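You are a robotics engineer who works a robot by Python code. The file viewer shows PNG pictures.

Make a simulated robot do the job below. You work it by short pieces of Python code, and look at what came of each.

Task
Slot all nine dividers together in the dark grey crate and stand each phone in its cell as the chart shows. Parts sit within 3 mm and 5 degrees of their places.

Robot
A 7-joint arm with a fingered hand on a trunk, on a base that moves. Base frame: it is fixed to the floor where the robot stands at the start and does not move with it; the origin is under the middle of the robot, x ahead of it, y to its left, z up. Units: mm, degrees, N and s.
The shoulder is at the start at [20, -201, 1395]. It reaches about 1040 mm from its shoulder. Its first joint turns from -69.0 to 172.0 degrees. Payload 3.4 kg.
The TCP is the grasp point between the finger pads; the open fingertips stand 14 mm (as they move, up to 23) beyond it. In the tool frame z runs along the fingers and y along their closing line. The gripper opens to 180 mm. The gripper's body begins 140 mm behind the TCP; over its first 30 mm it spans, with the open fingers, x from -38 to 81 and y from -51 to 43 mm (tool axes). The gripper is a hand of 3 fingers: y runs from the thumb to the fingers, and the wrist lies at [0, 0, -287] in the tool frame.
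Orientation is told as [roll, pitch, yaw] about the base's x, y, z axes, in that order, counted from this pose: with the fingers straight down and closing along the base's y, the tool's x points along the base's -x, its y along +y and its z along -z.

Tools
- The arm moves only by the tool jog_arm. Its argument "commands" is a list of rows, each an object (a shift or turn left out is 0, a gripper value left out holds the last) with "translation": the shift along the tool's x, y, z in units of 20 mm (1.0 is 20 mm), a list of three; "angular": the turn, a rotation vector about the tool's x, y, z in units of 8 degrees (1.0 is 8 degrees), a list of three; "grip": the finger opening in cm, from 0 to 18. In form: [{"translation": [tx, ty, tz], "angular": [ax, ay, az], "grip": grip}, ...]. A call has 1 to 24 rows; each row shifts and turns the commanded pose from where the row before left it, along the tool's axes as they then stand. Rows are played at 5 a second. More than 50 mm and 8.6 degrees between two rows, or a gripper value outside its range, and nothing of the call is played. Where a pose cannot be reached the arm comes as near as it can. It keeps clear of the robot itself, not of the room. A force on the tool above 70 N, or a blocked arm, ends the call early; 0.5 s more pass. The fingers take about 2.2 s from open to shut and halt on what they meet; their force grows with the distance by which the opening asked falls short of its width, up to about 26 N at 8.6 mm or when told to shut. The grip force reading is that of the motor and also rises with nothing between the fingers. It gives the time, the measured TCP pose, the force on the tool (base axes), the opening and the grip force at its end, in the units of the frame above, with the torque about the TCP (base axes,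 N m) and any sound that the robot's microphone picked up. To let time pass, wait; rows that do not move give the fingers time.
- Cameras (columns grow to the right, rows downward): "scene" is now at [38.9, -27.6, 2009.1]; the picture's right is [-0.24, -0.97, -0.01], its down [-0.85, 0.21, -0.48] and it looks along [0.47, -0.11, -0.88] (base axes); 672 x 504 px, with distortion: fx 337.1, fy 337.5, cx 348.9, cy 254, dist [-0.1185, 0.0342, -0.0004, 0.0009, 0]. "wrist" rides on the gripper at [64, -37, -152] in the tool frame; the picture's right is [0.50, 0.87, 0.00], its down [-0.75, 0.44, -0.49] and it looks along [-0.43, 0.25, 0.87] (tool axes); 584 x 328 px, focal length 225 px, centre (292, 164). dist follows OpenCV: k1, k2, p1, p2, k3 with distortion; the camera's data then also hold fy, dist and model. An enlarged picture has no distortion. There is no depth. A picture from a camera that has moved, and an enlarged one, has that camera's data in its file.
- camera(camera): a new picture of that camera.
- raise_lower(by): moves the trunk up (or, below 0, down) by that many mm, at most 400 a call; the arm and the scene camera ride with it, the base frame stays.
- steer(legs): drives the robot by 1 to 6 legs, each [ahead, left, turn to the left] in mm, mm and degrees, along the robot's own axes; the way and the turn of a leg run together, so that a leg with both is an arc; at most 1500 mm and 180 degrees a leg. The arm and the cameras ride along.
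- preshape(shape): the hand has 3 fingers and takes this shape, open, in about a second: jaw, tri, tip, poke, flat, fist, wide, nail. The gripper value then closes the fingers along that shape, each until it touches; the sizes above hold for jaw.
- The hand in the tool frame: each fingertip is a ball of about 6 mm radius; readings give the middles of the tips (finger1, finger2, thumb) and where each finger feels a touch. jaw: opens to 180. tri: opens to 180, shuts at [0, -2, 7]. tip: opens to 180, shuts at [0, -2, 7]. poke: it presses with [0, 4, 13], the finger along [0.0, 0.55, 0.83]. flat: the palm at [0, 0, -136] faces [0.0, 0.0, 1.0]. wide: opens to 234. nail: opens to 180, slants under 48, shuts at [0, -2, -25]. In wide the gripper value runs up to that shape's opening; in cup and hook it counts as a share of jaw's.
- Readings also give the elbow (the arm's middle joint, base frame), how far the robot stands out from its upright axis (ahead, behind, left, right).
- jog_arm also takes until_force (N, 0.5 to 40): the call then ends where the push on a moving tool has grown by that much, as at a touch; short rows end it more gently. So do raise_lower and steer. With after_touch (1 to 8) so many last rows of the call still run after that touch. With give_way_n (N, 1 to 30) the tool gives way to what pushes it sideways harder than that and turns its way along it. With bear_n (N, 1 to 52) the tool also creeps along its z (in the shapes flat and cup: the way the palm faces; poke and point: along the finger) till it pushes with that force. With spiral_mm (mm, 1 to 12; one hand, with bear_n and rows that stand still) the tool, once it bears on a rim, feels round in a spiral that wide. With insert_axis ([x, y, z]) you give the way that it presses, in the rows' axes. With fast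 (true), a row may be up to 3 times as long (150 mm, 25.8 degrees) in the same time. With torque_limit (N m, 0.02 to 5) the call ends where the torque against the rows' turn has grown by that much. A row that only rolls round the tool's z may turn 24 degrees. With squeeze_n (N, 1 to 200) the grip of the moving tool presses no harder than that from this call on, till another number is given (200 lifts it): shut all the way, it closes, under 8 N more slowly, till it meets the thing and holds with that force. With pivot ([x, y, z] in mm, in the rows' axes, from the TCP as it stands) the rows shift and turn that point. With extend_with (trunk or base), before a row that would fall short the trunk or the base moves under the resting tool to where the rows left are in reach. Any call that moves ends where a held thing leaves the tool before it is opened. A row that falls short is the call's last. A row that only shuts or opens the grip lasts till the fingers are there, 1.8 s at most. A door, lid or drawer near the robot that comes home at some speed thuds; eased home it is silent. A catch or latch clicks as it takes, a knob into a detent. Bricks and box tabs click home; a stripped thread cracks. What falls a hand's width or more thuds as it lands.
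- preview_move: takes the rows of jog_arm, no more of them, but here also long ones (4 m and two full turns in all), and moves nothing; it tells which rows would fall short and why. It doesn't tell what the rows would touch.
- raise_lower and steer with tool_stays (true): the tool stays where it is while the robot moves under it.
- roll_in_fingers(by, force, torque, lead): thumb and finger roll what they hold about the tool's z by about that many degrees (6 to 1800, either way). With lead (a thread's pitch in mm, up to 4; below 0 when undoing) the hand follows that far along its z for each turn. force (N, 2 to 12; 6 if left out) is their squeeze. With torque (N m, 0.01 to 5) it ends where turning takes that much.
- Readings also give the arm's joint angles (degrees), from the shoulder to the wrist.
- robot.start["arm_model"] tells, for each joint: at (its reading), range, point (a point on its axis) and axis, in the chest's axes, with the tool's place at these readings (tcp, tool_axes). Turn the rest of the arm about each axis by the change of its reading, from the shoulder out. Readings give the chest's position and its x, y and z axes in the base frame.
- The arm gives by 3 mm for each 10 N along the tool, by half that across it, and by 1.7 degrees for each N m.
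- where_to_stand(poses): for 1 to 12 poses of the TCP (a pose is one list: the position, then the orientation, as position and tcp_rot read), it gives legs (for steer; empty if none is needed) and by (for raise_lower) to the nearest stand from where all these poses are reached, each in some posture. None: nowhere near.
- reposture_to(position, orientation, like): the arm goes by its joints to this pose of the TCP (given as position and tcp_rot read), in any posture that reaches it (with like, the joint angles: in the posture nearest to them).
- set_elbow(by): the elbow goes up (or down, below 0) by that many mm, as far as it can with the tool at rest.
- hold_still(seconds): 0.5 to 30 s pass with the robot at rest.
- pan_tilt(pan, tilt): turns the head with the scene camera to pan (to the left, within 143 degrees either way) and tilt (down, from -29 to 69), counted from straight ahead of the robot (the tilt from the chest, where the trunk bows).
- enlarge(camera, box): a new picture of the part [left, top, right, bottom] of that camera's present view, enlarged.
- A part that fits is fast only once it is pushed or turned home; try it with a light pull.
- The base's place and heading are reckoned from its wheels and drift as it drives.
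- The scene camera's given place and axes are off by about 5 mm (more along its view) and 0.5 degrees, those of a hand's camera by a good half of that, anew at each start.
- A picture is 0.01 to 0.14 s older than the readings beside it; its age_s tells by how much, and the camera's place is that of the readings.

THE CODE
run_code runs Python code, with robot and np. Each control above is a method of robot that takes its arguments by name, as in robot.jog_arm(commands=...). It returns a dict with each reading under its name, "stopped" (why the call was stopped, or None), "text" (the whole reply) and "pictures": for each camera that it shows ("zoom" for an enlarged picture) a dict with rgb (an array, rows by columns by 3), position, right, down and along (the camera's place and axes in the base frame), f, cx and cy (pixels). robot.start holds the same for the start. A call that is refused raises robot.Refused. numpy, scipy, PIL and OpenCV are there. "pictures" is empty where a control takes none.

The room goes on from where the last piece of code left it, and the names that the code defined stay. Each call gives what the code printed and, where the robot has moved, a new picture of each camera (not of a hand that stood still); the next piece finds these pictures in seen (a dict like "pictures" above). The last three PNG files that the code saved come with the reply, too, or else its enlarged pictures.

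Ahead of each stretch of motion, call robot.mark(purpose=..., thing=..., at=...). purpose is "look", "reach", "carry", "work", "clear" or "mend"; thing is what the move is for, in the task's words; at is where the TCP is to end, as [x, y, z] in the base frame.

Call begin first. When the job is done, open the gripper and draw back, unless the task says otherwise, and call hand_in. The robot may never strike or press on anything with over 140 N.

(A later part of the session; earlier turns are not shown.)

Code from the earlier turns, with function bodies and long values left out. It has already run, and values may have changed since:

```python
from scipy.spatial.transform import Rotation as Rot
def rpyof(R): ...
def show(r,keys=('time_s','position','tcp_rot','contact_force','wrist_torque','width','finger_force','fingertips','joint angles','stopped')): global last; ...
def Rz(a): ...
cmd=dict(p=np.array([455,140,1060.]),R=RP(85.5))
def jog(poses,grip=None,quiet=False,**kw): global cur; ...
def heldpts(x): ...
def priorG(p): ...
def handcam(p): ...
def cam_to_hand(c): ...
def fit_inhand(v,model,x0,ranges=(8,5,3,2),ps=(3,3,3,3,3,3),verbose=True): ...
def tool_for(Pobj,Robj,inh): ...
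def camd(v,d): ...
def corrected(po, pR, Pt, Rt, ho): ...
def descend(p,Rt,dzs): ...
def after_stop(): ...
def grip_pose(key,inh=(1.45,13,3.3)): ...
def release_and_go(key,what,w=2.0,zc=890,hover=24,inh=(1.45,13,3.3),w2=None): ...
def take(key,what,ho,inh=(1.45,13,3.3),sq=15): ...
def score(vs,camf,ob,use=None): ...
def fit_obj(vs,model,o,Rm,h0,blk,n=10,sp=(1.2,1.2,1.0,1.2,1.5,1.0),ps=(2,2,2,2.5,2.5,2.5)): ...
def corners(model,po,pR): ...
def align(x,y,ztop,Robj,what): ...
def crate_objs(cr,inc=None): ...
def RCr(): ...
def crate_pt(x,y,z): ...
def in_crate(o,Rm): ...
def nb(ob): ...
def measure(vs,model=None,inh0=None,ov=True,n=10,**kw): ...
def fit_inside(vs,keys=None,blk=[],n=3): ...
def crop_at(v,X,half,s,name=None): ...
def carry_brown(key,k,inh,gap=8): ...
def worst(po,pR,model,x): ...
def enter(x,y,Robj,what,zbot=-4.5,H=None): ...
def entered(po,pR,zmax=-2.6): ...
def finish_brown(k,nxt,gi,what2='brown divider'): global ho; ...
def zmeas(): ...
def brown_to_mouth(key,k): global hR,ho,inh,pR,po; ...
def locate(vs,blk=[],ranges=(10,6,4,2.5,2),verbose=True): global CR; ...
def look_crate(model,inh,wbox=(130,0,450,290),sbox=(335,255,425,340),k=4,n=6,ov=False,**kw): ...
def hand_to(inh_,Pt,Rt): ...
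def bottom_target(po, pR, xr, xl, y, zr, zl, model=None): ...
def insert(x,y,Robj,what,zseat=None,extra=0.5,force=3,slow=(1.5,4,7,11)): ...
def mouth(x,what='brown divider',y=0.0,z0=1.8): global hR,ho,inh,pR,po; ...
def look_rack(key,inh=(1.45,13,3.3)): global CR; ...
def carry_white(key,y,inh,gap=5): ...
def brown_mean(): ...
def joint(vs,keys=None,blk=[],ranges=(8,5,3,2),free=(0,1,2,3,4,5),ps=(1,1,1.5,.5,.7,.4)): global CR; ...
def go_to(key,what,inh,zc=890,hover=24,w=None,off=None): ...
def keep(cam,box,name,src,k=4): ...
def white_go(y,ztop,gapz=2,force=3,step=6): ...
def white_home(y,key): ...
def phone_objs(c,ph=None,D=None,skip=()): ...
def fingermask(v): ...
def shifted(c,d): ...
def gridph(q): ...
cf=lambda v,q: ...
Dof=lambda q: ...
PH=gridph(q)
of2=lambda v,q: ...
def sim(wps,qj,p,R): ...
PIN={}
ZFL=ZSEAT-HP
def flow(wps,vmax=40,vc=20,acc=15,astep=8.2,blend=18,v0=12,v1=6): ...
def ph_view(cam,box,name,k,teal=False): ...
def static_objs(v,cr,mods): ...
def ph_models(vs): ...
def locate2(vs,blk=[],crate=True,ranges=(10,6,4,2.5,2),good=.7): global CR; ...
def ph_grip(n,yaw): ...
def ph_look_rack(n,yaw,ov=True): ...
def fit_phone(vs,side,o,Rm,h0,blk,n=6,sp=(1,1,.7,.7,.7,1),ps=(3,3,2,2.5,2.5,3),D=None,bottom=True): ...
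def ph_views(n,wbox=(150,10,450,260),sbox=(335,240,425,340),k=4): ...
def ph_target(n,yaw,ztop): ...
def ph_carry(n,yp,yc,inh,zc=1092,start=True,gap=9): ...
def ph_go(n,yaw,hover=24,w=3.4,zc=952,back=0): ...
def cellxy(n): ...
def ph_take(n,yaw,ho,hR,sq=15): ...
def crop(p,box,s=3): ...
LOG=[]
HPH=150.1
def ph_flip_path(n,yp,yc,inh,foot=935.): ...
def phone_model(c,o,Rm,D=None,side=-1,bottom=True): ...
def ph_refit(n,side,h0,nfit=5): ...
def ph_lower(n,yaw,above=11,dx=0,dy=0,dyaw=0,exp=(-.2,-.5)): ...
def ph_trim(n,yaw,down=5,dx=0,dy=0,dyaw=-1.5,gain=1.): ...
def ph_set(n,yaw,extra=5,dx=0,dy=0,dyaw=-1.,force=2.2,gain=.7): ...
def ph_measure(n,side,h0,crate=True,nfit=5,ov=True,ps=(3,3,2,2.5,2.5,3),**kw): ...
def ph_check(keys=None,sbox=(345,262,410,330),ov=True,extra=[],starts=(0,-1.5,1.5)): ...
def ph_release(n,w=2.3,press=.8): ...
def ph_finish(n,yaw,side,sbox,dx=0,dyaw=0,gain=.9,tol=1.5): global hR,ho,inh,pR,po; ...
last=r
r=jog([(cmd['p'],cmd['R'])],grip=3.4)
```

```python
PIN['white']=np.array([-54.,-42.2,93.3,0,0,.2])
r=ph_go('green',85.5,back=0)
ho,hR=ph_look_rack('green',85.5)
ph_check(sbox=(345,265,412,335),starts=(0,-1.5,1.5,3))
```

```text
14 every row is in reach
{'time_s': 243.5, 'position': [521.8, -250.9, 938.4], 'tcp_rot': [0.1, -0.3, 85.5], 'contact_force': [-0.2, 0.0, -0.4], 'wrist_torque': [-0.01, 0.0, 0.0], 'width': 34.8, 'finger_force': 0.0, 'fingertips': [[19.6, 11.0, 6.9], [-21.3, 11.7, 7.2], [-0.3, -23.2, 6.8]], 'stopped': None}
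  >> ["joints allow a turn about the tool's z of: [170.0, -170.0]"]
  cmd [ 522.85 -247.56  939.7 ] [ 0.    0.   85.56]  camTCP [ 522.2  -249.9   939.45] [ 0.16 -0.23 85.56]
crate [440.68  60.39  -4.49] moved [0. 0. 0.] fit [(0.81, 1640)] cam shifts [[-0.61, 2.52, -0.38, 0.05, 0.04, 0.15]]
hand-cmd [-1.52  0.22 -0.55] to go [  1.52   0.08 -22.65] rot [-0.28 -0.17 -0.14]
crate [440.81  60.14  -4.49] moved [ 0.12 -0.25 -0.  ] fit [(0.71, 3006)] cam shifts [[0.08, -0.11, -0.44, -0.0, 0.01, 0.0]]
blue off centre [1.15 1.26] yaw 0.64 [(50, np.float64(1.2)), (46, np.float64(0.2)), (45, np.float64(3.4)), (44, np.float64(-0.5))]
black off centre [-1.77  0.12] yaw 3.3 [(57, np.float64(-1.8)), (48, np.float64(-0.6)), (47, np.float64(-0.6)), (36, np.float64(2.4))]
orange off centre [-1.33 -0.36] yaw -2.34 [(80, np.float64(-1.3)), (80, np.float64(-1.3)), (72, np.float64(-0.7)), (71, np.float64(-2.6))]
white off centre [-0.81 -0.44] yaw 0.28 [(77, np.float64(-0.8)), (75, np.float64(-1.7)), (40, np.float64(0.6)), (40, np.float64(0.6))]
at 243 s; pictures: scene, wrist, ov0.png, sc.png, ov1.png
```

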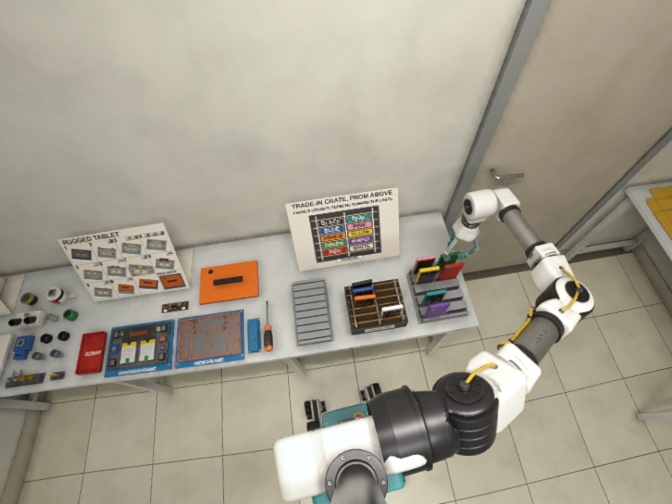

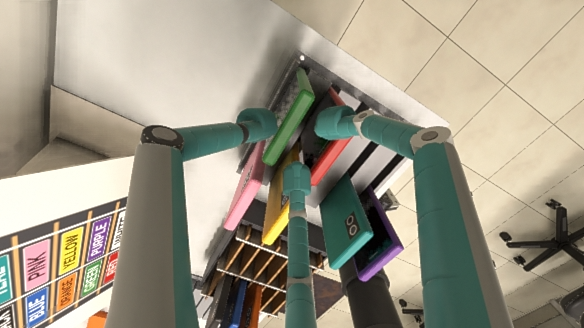

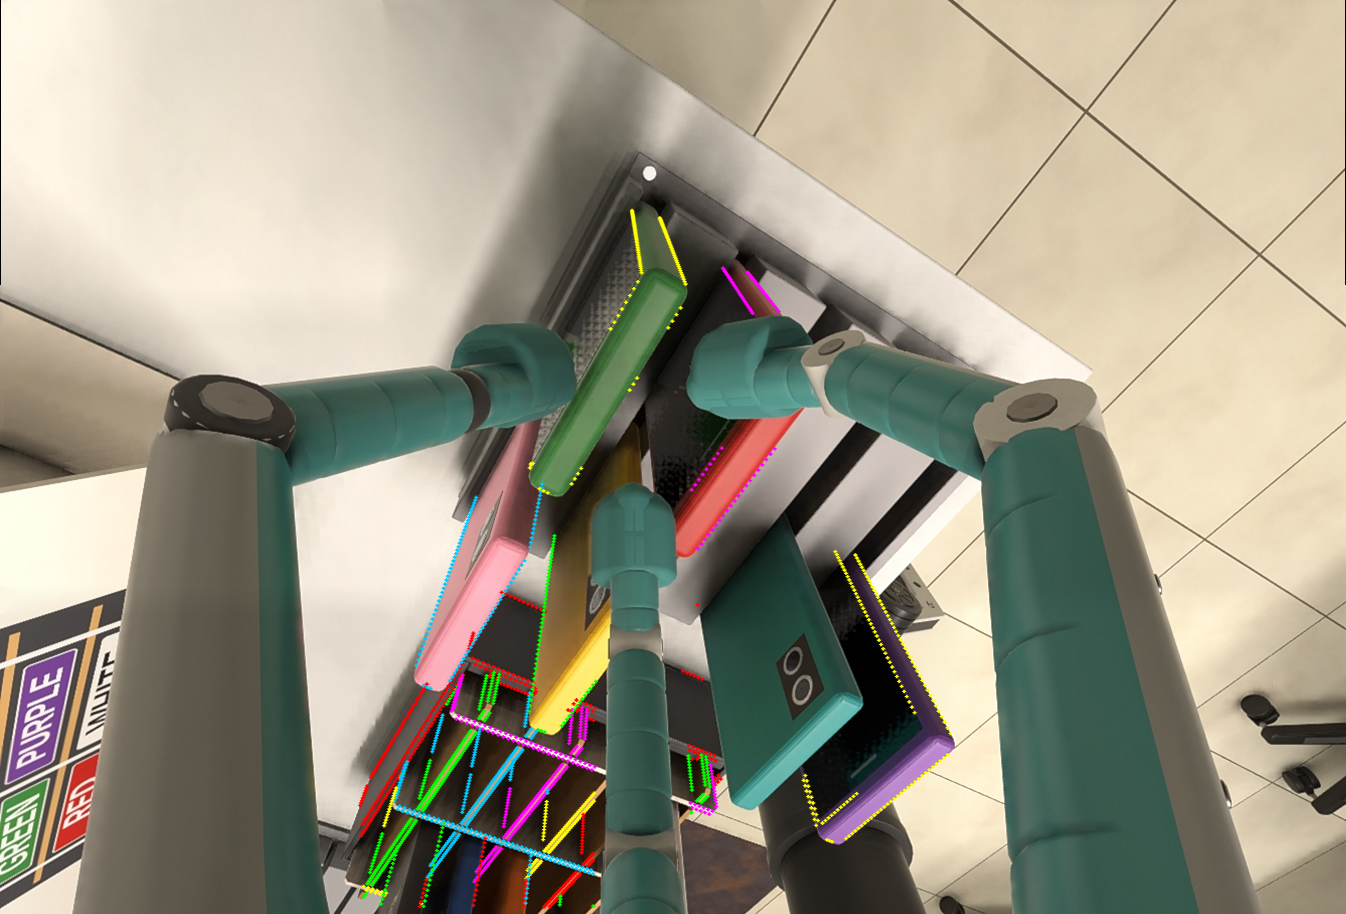

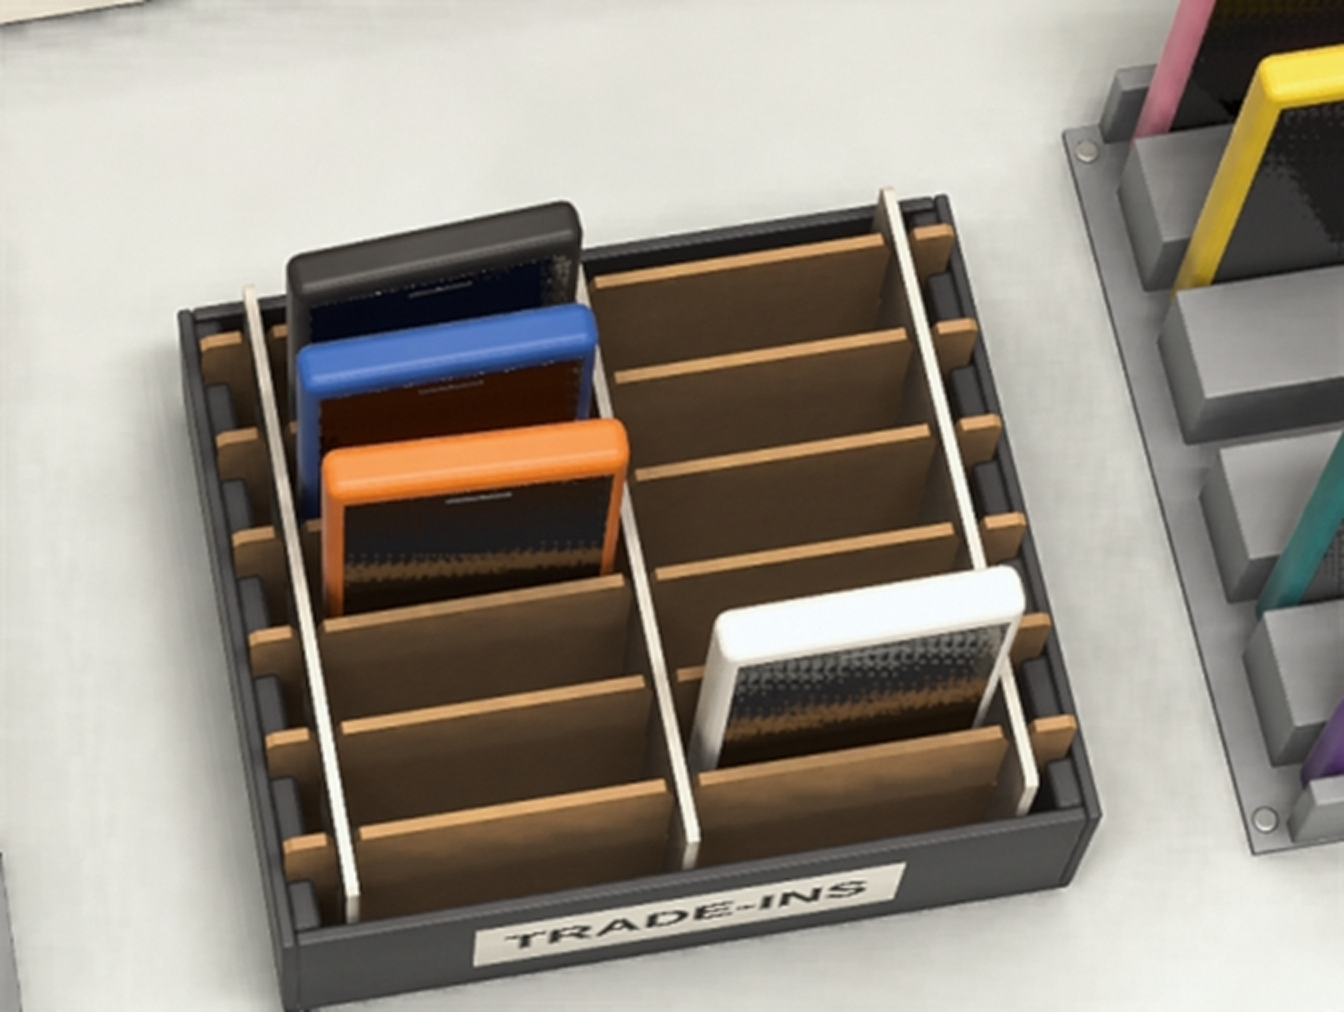

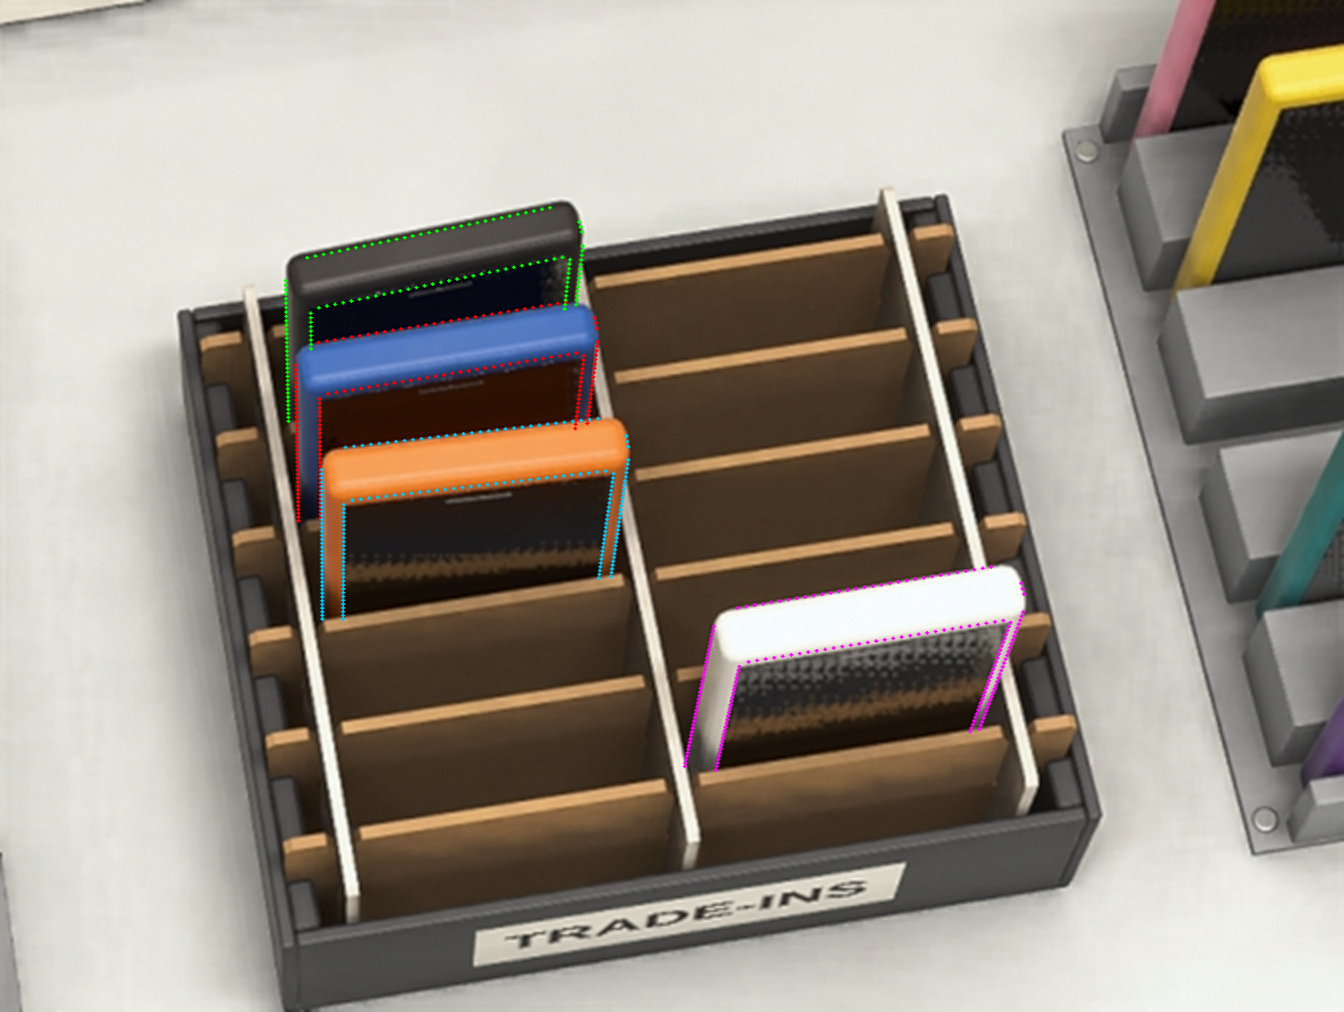

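```python
PIN['blue'][0]=27.1;PIN['black'][0]=52.7;PIN['white'][0]=-54.9
GPH=np.array([6.3,0.8,0.6])
def ph_release(n,w=2.3):
    robot.mark(purpose='clear',thing=n+' phone',at=cmd['p'].round(1).tolist())
    return jog([(cmd['p'],cmd['R'])],grip=w)
ok=ph_take('green',85.5,ho,hR);print(ok)
pb=PH.pop('green')
inh0,po,pR,ho,hR=ph_measure('green',1,[5.6,-.5,1.6,0,0,1],crate=False,sbox=(410,225,500,305),nfit=3,ov=False,ps=(3,3,1,2.5,2.5,3))
if ok and inh0[2]>-.8:
    inh=np.array([6.5,inh0[1],inh0[2],-inh0[1]*.5,.4,2.])
    ps=ph_flip_path('green',85.5,265.5,inh)
    r=jog(ps);print(last['joint angles'])
    inh,po,pR,ho,hR=ph_measure('green',1,inh,sbox=(330,240,430,345),ps=(3,3,.8,2.5,2.5,3))
```

```text
{'time_s': 244.9, 'position': [524.9, -248.3, 916.0], 'tcp_rot': [0.1, -0.2, 85.5], 'contact_force': [0.5, -0.2, -0.2], 'wrist_torque': [0.02, -0.01, 0.03], 'width': 34.8, 'finger_force': 0.1, 'fingertips': [[19.6, 11.0, 6.9], [-21.3, 11.7, 7.2], [-0.3, -23.2, 6.8]], 'stopped': None}
  >> ["joints allow a turn about the tool's z of: [170.0, -170.0]"]
  cmd [ 524.41 -246.98  917.35] [ 0.    0.   85.56]  camTCP [ 523.32 -249.33  916.67] [ 0.17 -0.14 85.58]
{'time_s': 247.7, 'position': [524.7, -250.9, 917.4], 'tcp_rot': [0.1, -0.2, 85.7], 'contact_force': [-0.4, 1.1, 0.2], 'wrist_torque': [0.03, -0.02, 0.01], 'width': 12.8, 'finger_force': 14.9, 'fingertips': [[1.1, 5.1, 6.2], [-6.2, 4.9, 5.1], [0.0, -15.2, 6.6]], 'stopped': None}
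  >> ['mean force: [0.13, -0.28, -0.06]', 'touch: [[-0.1, 3.4, 6.6], [-5.9, 3.1, 5.1], [0.8, -12.0, 7.1]]', "joints allow a turn about the tool's z of: [170.0, -170.0]"]
  cmd [ 524.41 -246.98  917.35] [ 0.    0.   85.56]  camTCP [ 523.52 -250.33  916.52] [ 0.14 -0.12 85.64]
True
crate [440.81  60.14  -4.49] moved [0. 0. 0.] fit [(0.74, 712), (0.74, 626)] cam shifts [[1.16, 3.04, 0.72, 0.11, 0.01, 0.12], [-0.48, 0.12, 0.58, -0.0, 0.01, 0.01]]
     106 [(0.83, 144), (0.76, 66)] [ 4.88  1.48 -0.38 -0.15 -0.05 -0.77]
     104 [(0.83, 144), (0.73, 66)] [ 4.88  1.48 -0.37 -0.15 -0.05 -0.78]
     104 [(0.82, 143), (0.74, 66)] [ 4.88  1.48 -0.37 -0.16 -0.07 -0.77]
     sd [0.07 0.11 0.25 0.19 0.22 0.1 ]
hand-cmd [ 0.11 -0.08  0.03] top in crate [ 112.37 -298.22   90.68] [ 0.07  0.12 -0.53] bottom [ 112.06 -298.03  -59.42] cell [-26.9   42.45]
max turn 8.520113926292858 max step 37.56663809482325 left to turn 3.587837660622995
every row is in reach
{'time_s': 253.7, 'position': [424.5, 102.8, 1085.3], 'tcp_rot': [-0.5, -0.9, -100.3], 'contact_force': [-0.5, 0.7, -2.0], 'wrist_torque': [-0.02, 0.0, -0.02], 'width': 13.2, 'finger_force': 14.7, 'fingertips': [[1.0, 3.8, 5.4], [-8.7, 3.0, 4.9], [0.4, -15.1, 6.3]], 'stopped': None}
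  >> ['touch: [[-0.8, 1.2, 7.2], [-5.5, 1.1, 5.4], [0.2, -13.3, 7.6]]', "joints allow a turn about the tool's z of: [280.0, -60.0]"]
  cmd [ 423.94  105.3  1085.41] [  -0.37   -0.75 -100.08]  camTCP [ 425.23  104.17 1085.41] [  -0.47   -0.71 -100.35]
[69.2, 48.8, -67.0, 113.1, -100.0, 102.7, -108.9]
crate [440.78  60.39  -4.46] moved [-0.03  0.24  0.03] fit [(0.78, 2289), (0.76, 3027)] cam shifts [[-1.61, -1.54, -1.19, -0.08, 0.08, 0.01], [-0.16, -0.23, -0.45, 0.01, 0.0, -0.0]]
     88 [(0.48, 175), (0.52, 249)] [ 8.3   1.84  1.05 -0.98  0.97 -2.24]
     71 [(0.39, 178), (0.52, 249)] [ 8.05  1.79  0.69 -0.82  1.25 -1.61]
     60 [(0.54, 182), (0.36, 255)] [ 4.71  0.92 -0.77 -1.39  0.17  1.84]
     sd [0.09 0.12 0.34 0.08 0.07 0.11]
hand-cmd [-0.5  -2.89 -1.14] top in crate [-28.98  39.59 259.11] [ -0.15   0.47 171.89] bottom [-27.7   39.81 109.02] cell [-26.9   42.45]
at 254 s; pictures: scene, wrist, sb.png, ov0.png, ov1.png
```

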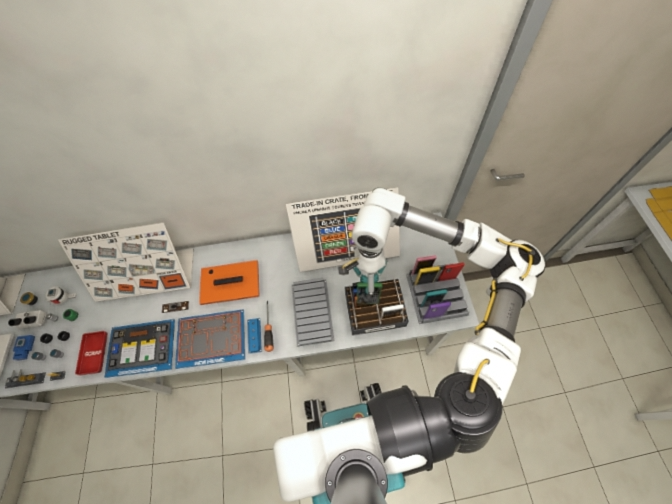

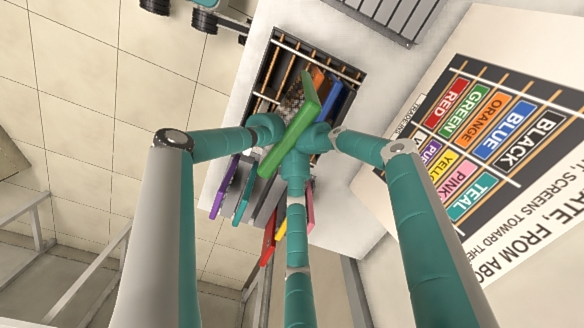

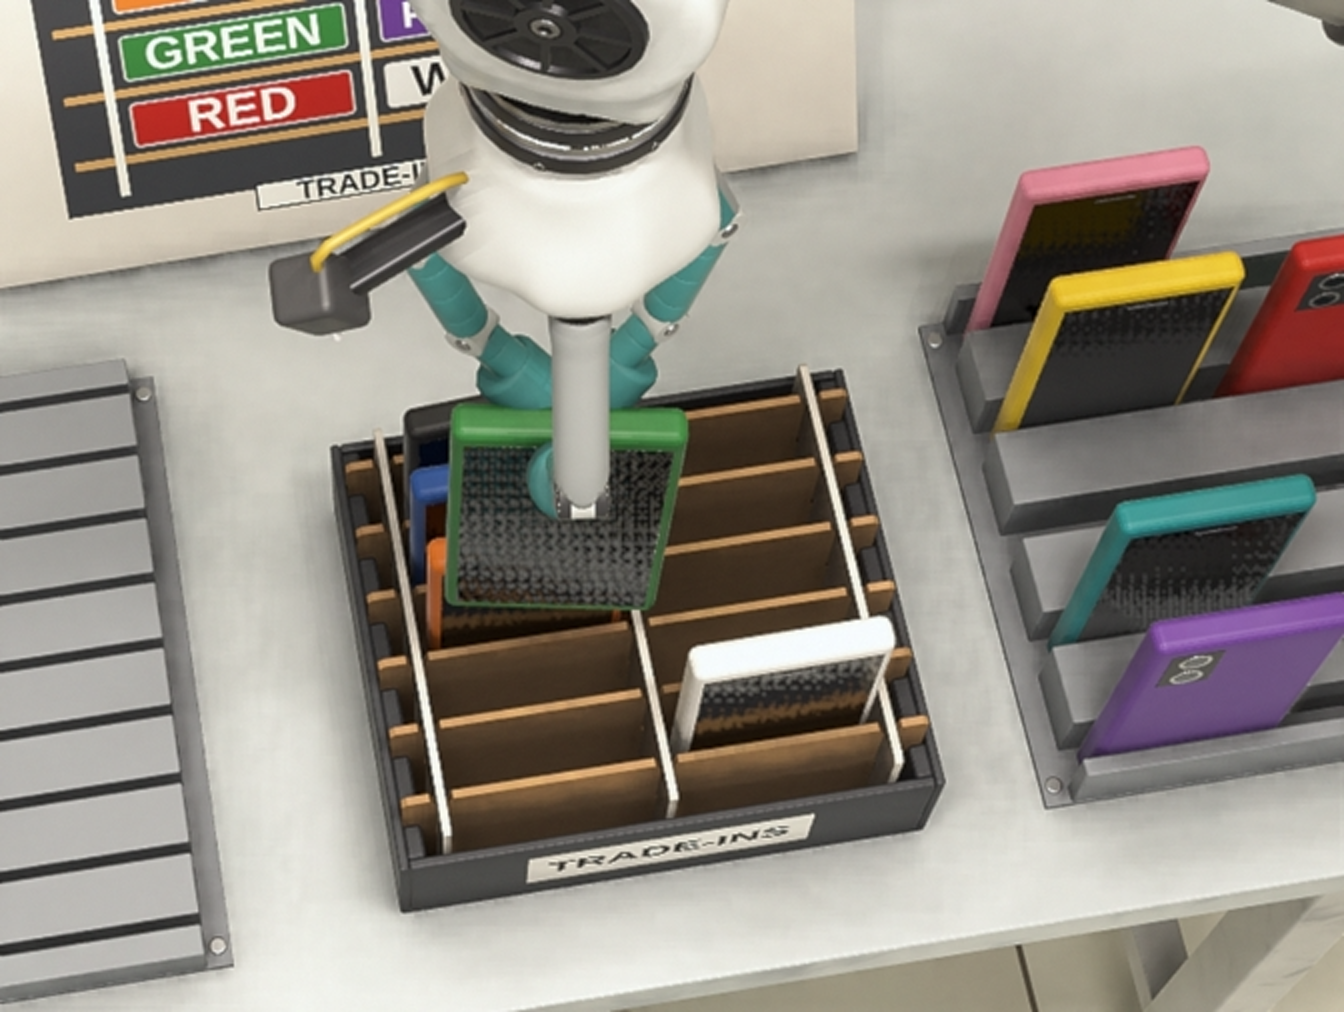

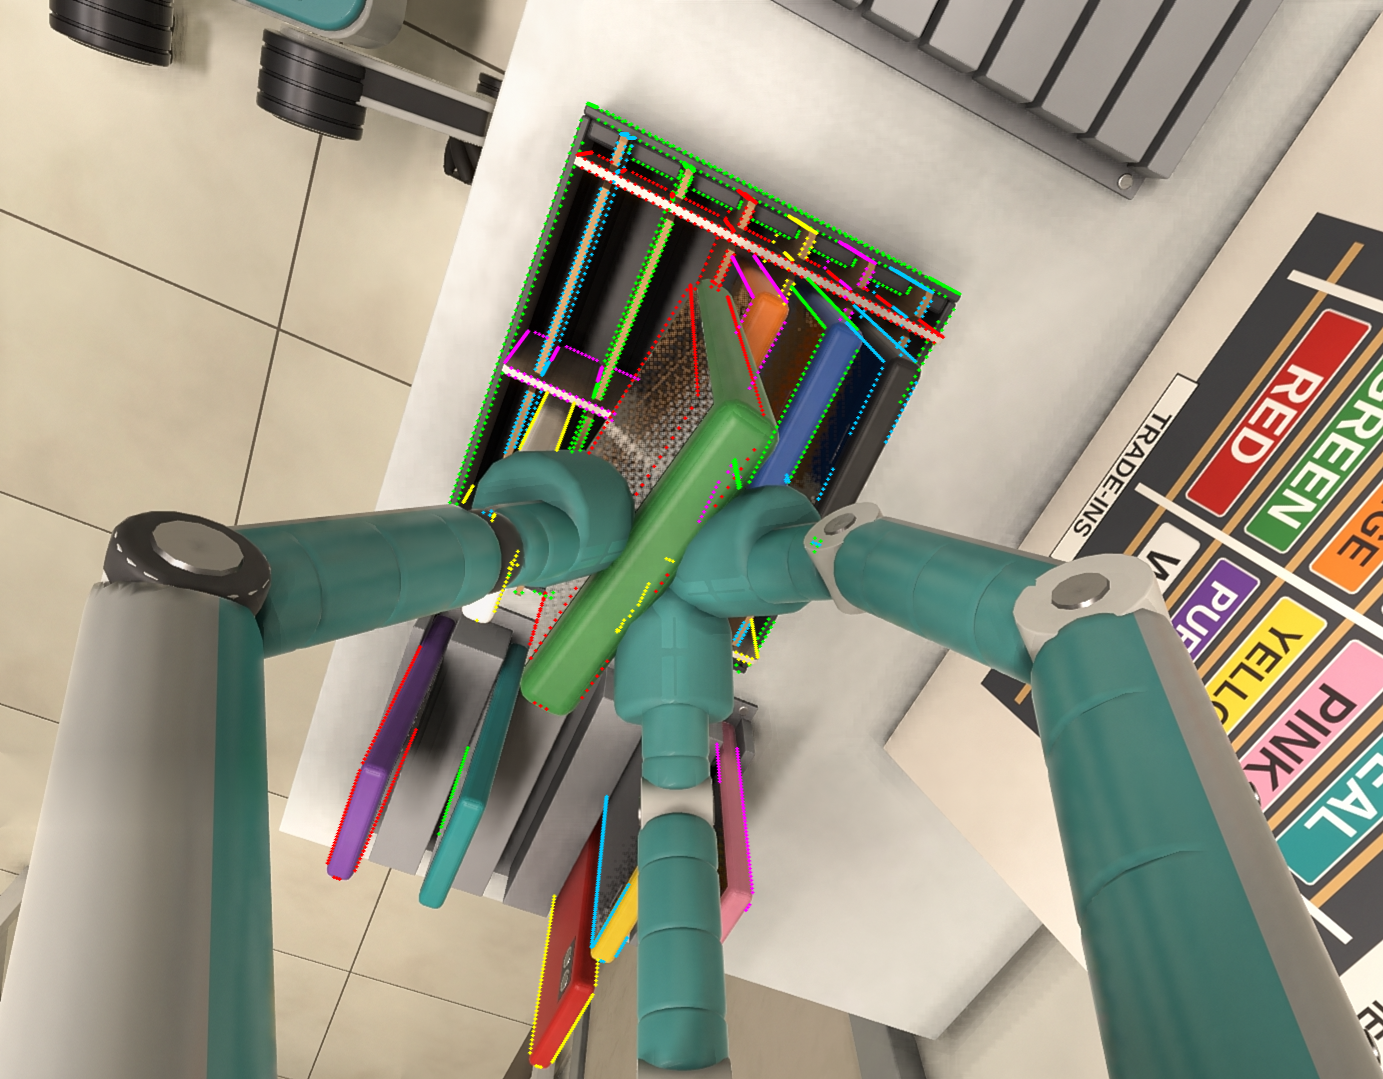

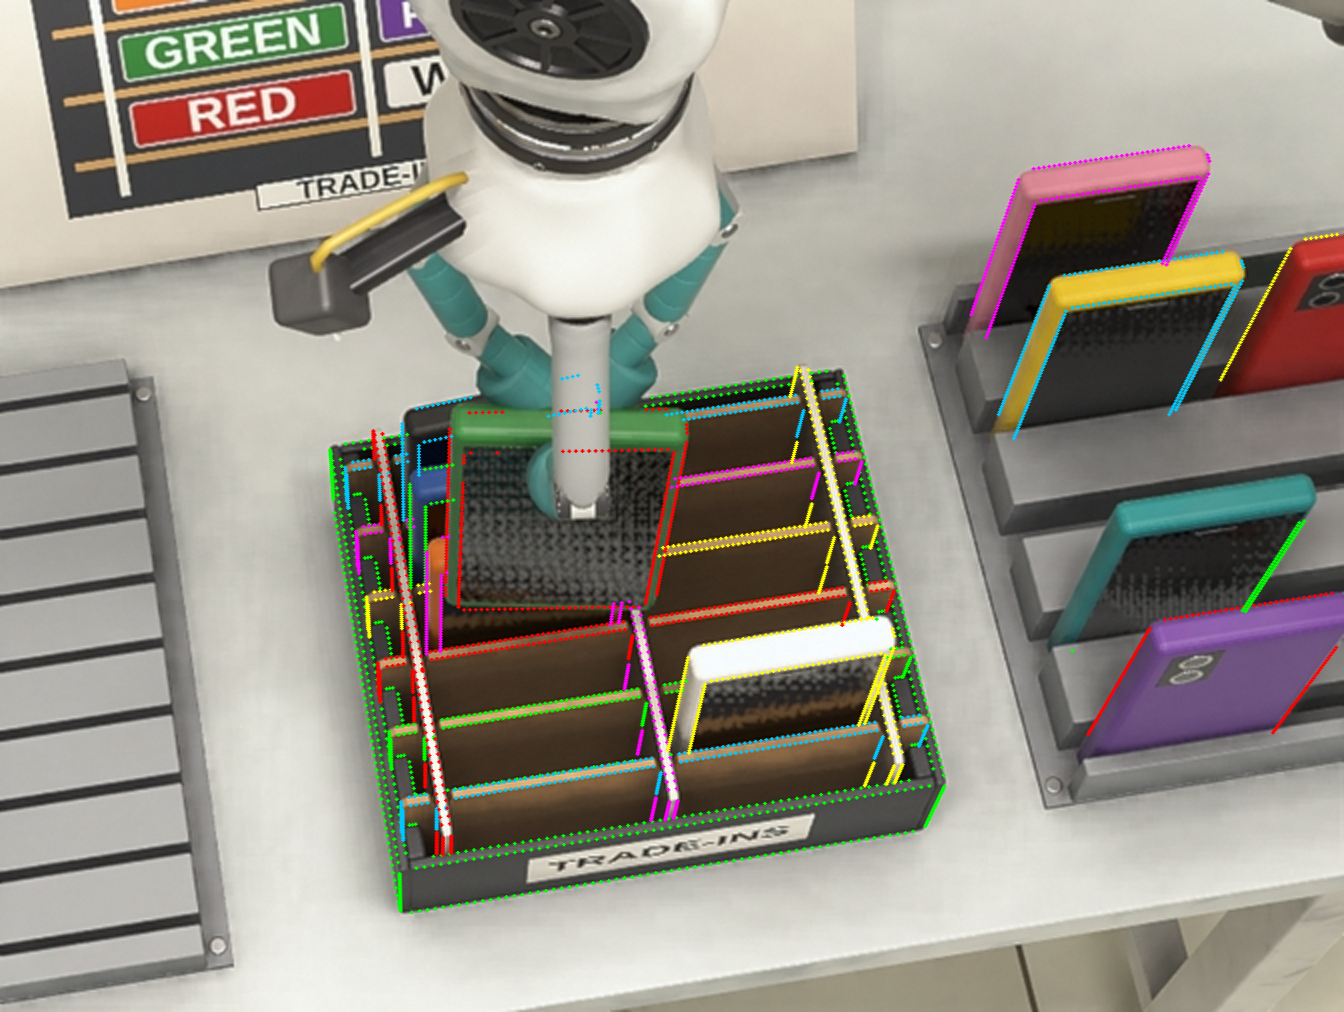

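```python
def yaw_guess(): t=np.array(last['fingertips']);return .65*(t[0,0]+t[1,0])
inh,po,pR,ho,hR=ph_refit('green',1,[6.3,1.8,-.3,-1,.3,-3.5],nfit=8)
```

```text
177 [(0.84, 170), (0.64, 256)] [ 6.76  1.92 -1.07 -1.06  0.59 -4.85]
     177 [(0.83, 170), (0.64, 256)] [ 6.75  1.93 -1.12 -1.06  0.61 -4.85]
     176 [(0.83, 170), (0.64, 256)] [ 6.76  1.91 -1.06 -1.06  0.58 -4.87]
     sd [0.08 0.09 0.33 0.06 0.05 0.1 ]
hand-cmd [-0.5  -2.89 -1.14] top in crate [-27.48  39.32 256.98] [ -0.22   0.13 169.27] bottom [-27.06  39.83 106.88] cell [-26.9   42.45]
at 254 s; pictures: ov0.png, ov1.png
```

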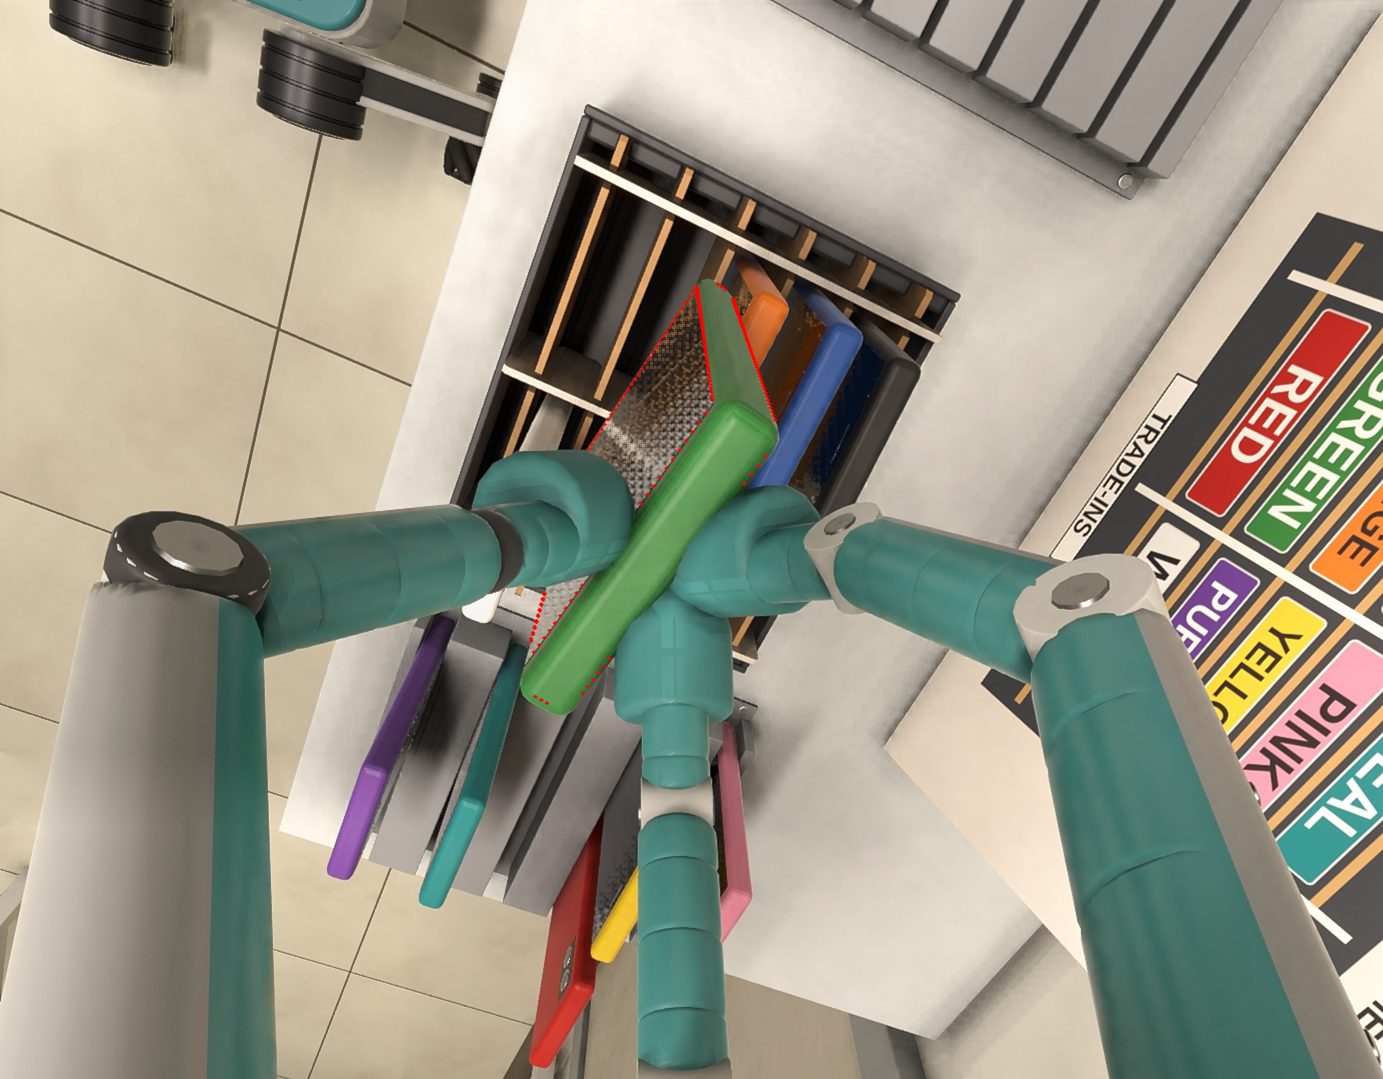

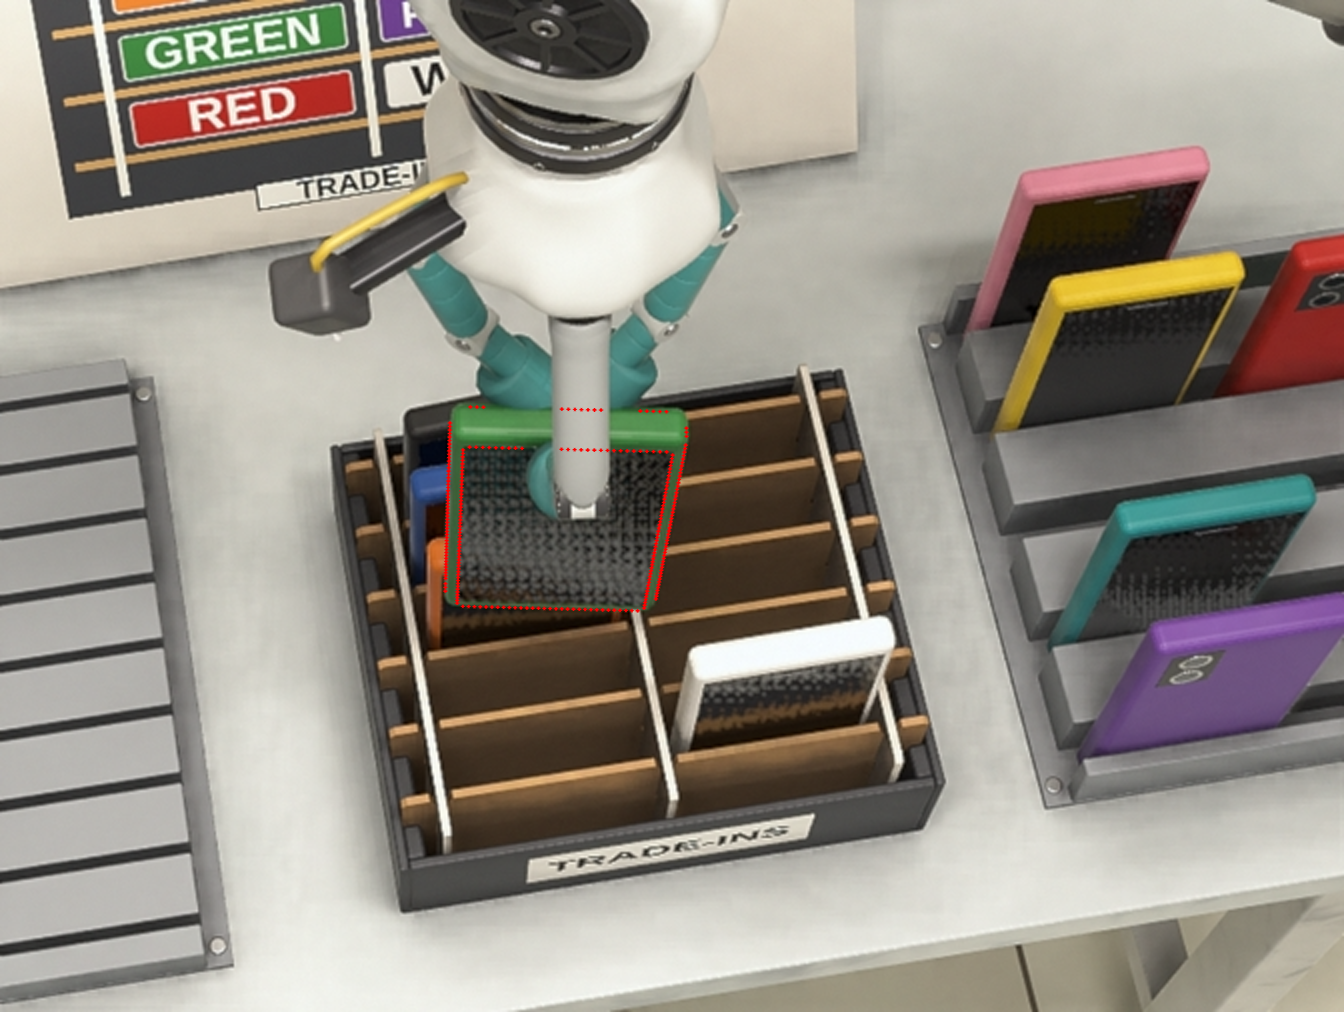

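```python
def ph_lower(n,yaw,above=11,dx=0,dy=0,dyaw=0,exp=(-.2,-.5)):
    Pt,Rt_=ph_target(n,yaw,po[2]);Pt=Pt+RCr()@[dx,dy,0];Rt_=Rt_@Rz(dyaw)
    p1,R1=corrected(po,pR,Pt,Rt_,ho);off=(ho-cmd['p'])[:2];p1[:2]+=.7*(off-exp)
    D=po[2]-(ZFL+HPH+above);print('shift',p1-cmd['p'],rpyof(R1),D)
    robot.mark(purpose='carry',thing=n+' phone',at=(p1-[0,0,D+above]).round(1).tolist())
    fr=np.array([.015,.06,.16,.31,.48,.65,.81,.93,1.]) if D<110 else np.array([.02,.08,.19,.32,.43,.52,.6,.69,.79,.89,.96,1.])
    ps=descend(p1,R1,fr*D);a=Rot.from_matrix(cmd['R'].T@R1).as_rotvec()
    if np.degrees(np.linalg.norm(a))>5: ps[0]=(ps[0][0],cmd['R']@Rot.from_rotvec(a*.55).as_matrix())
    return jog(ps)
r=ph_lower('green',265.5,dx=-.5,dy=0,dyaw=1.,above=9,exp=(-1.8,-2.6));print(last['joint angles'])
inh,po,pR,ho,hR=ph_measure('green',1,inh+[.3,0,0.4,0,0,-1],sbox=(335,255,425,345),nfit=5,ps=(3,3,.6,2.5,2.5,3));LOG.append(('green',ho-cmd['p']))
```

```text
shift [ 0.95  4.32 -0.02] [ -0.52  -0.96 -88.34] 154.60341653417743
{'time_s': 256.6, 'position': [425.2, 109.6, 928.2], 'tcp_rot': [-0.6, -0.8, -88.3], 'contact_force': [0.4, 0.0, -2.6], 'wrist_torque': [-0.03, -0.01, 0.0], 'width': 13.3, 'finger_force': 15.2, 'fingertips': [[1.0, 3.8, 5.4], [-8.7, 3.0, 4.9], [0.4, -15.1, 6.3]], 'stopped': None}
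  >> ['touch: [[0.3, 0.8, 6.8], [-5.8, 1.2, 5.6], [0.1, -13.3, 7.2]]', "joints allow a turn about the tool's z of: [310.0, -50.0]"]
  cmd [424.89 109.62 930.79] [ -0.52  -0.96 -88.34]  camTCP [425.39 109.76 928.69] [ -0.54  -0.65 -88.31]
[57.5, 47.3, -75.0, 106.8, -113.6, 88.1, -124.2]
crate [440.95  60.3   -4.52] moved [ 0.18 -0.08 -0.06] fit [(0.75, 1841), (0.64, 2972)] cam shifts [[-1.7, -1.55, -0.06, -0.1, -0.08, 0.03], [0.1, -0.31, -0.97, 0.01, 0.0, -0.01]]
     139 [(0.84, 130), (0.71, 169)] [ 6.53  2.19 -0.69 -1.76  0.2  -5.6 ]
     139 [(0.84, 130), (0.71, 169)] [ 6.53  2.19 -0.69 -1.76  0.2  -5.6 ]
     139 [(0.84, 130), (0.7, 169)] [ 6.53  2.18 -0.69 -1.75  0.2  -5.59]
     sd [0.11 0.11 0.46 0.13 0.18 0.1 ]
hand-cmd [-0.96 -1.66 -1.99] top in crate [-26.98  43.28 101.87] [  -0.97   -0.19 -179.36] bottom [-27.5   45.81 -48.21] cell [-26.9   42.45]
at 257 s; pictures: scene, wrist, sb.png, ov0.png, ov1.png
```

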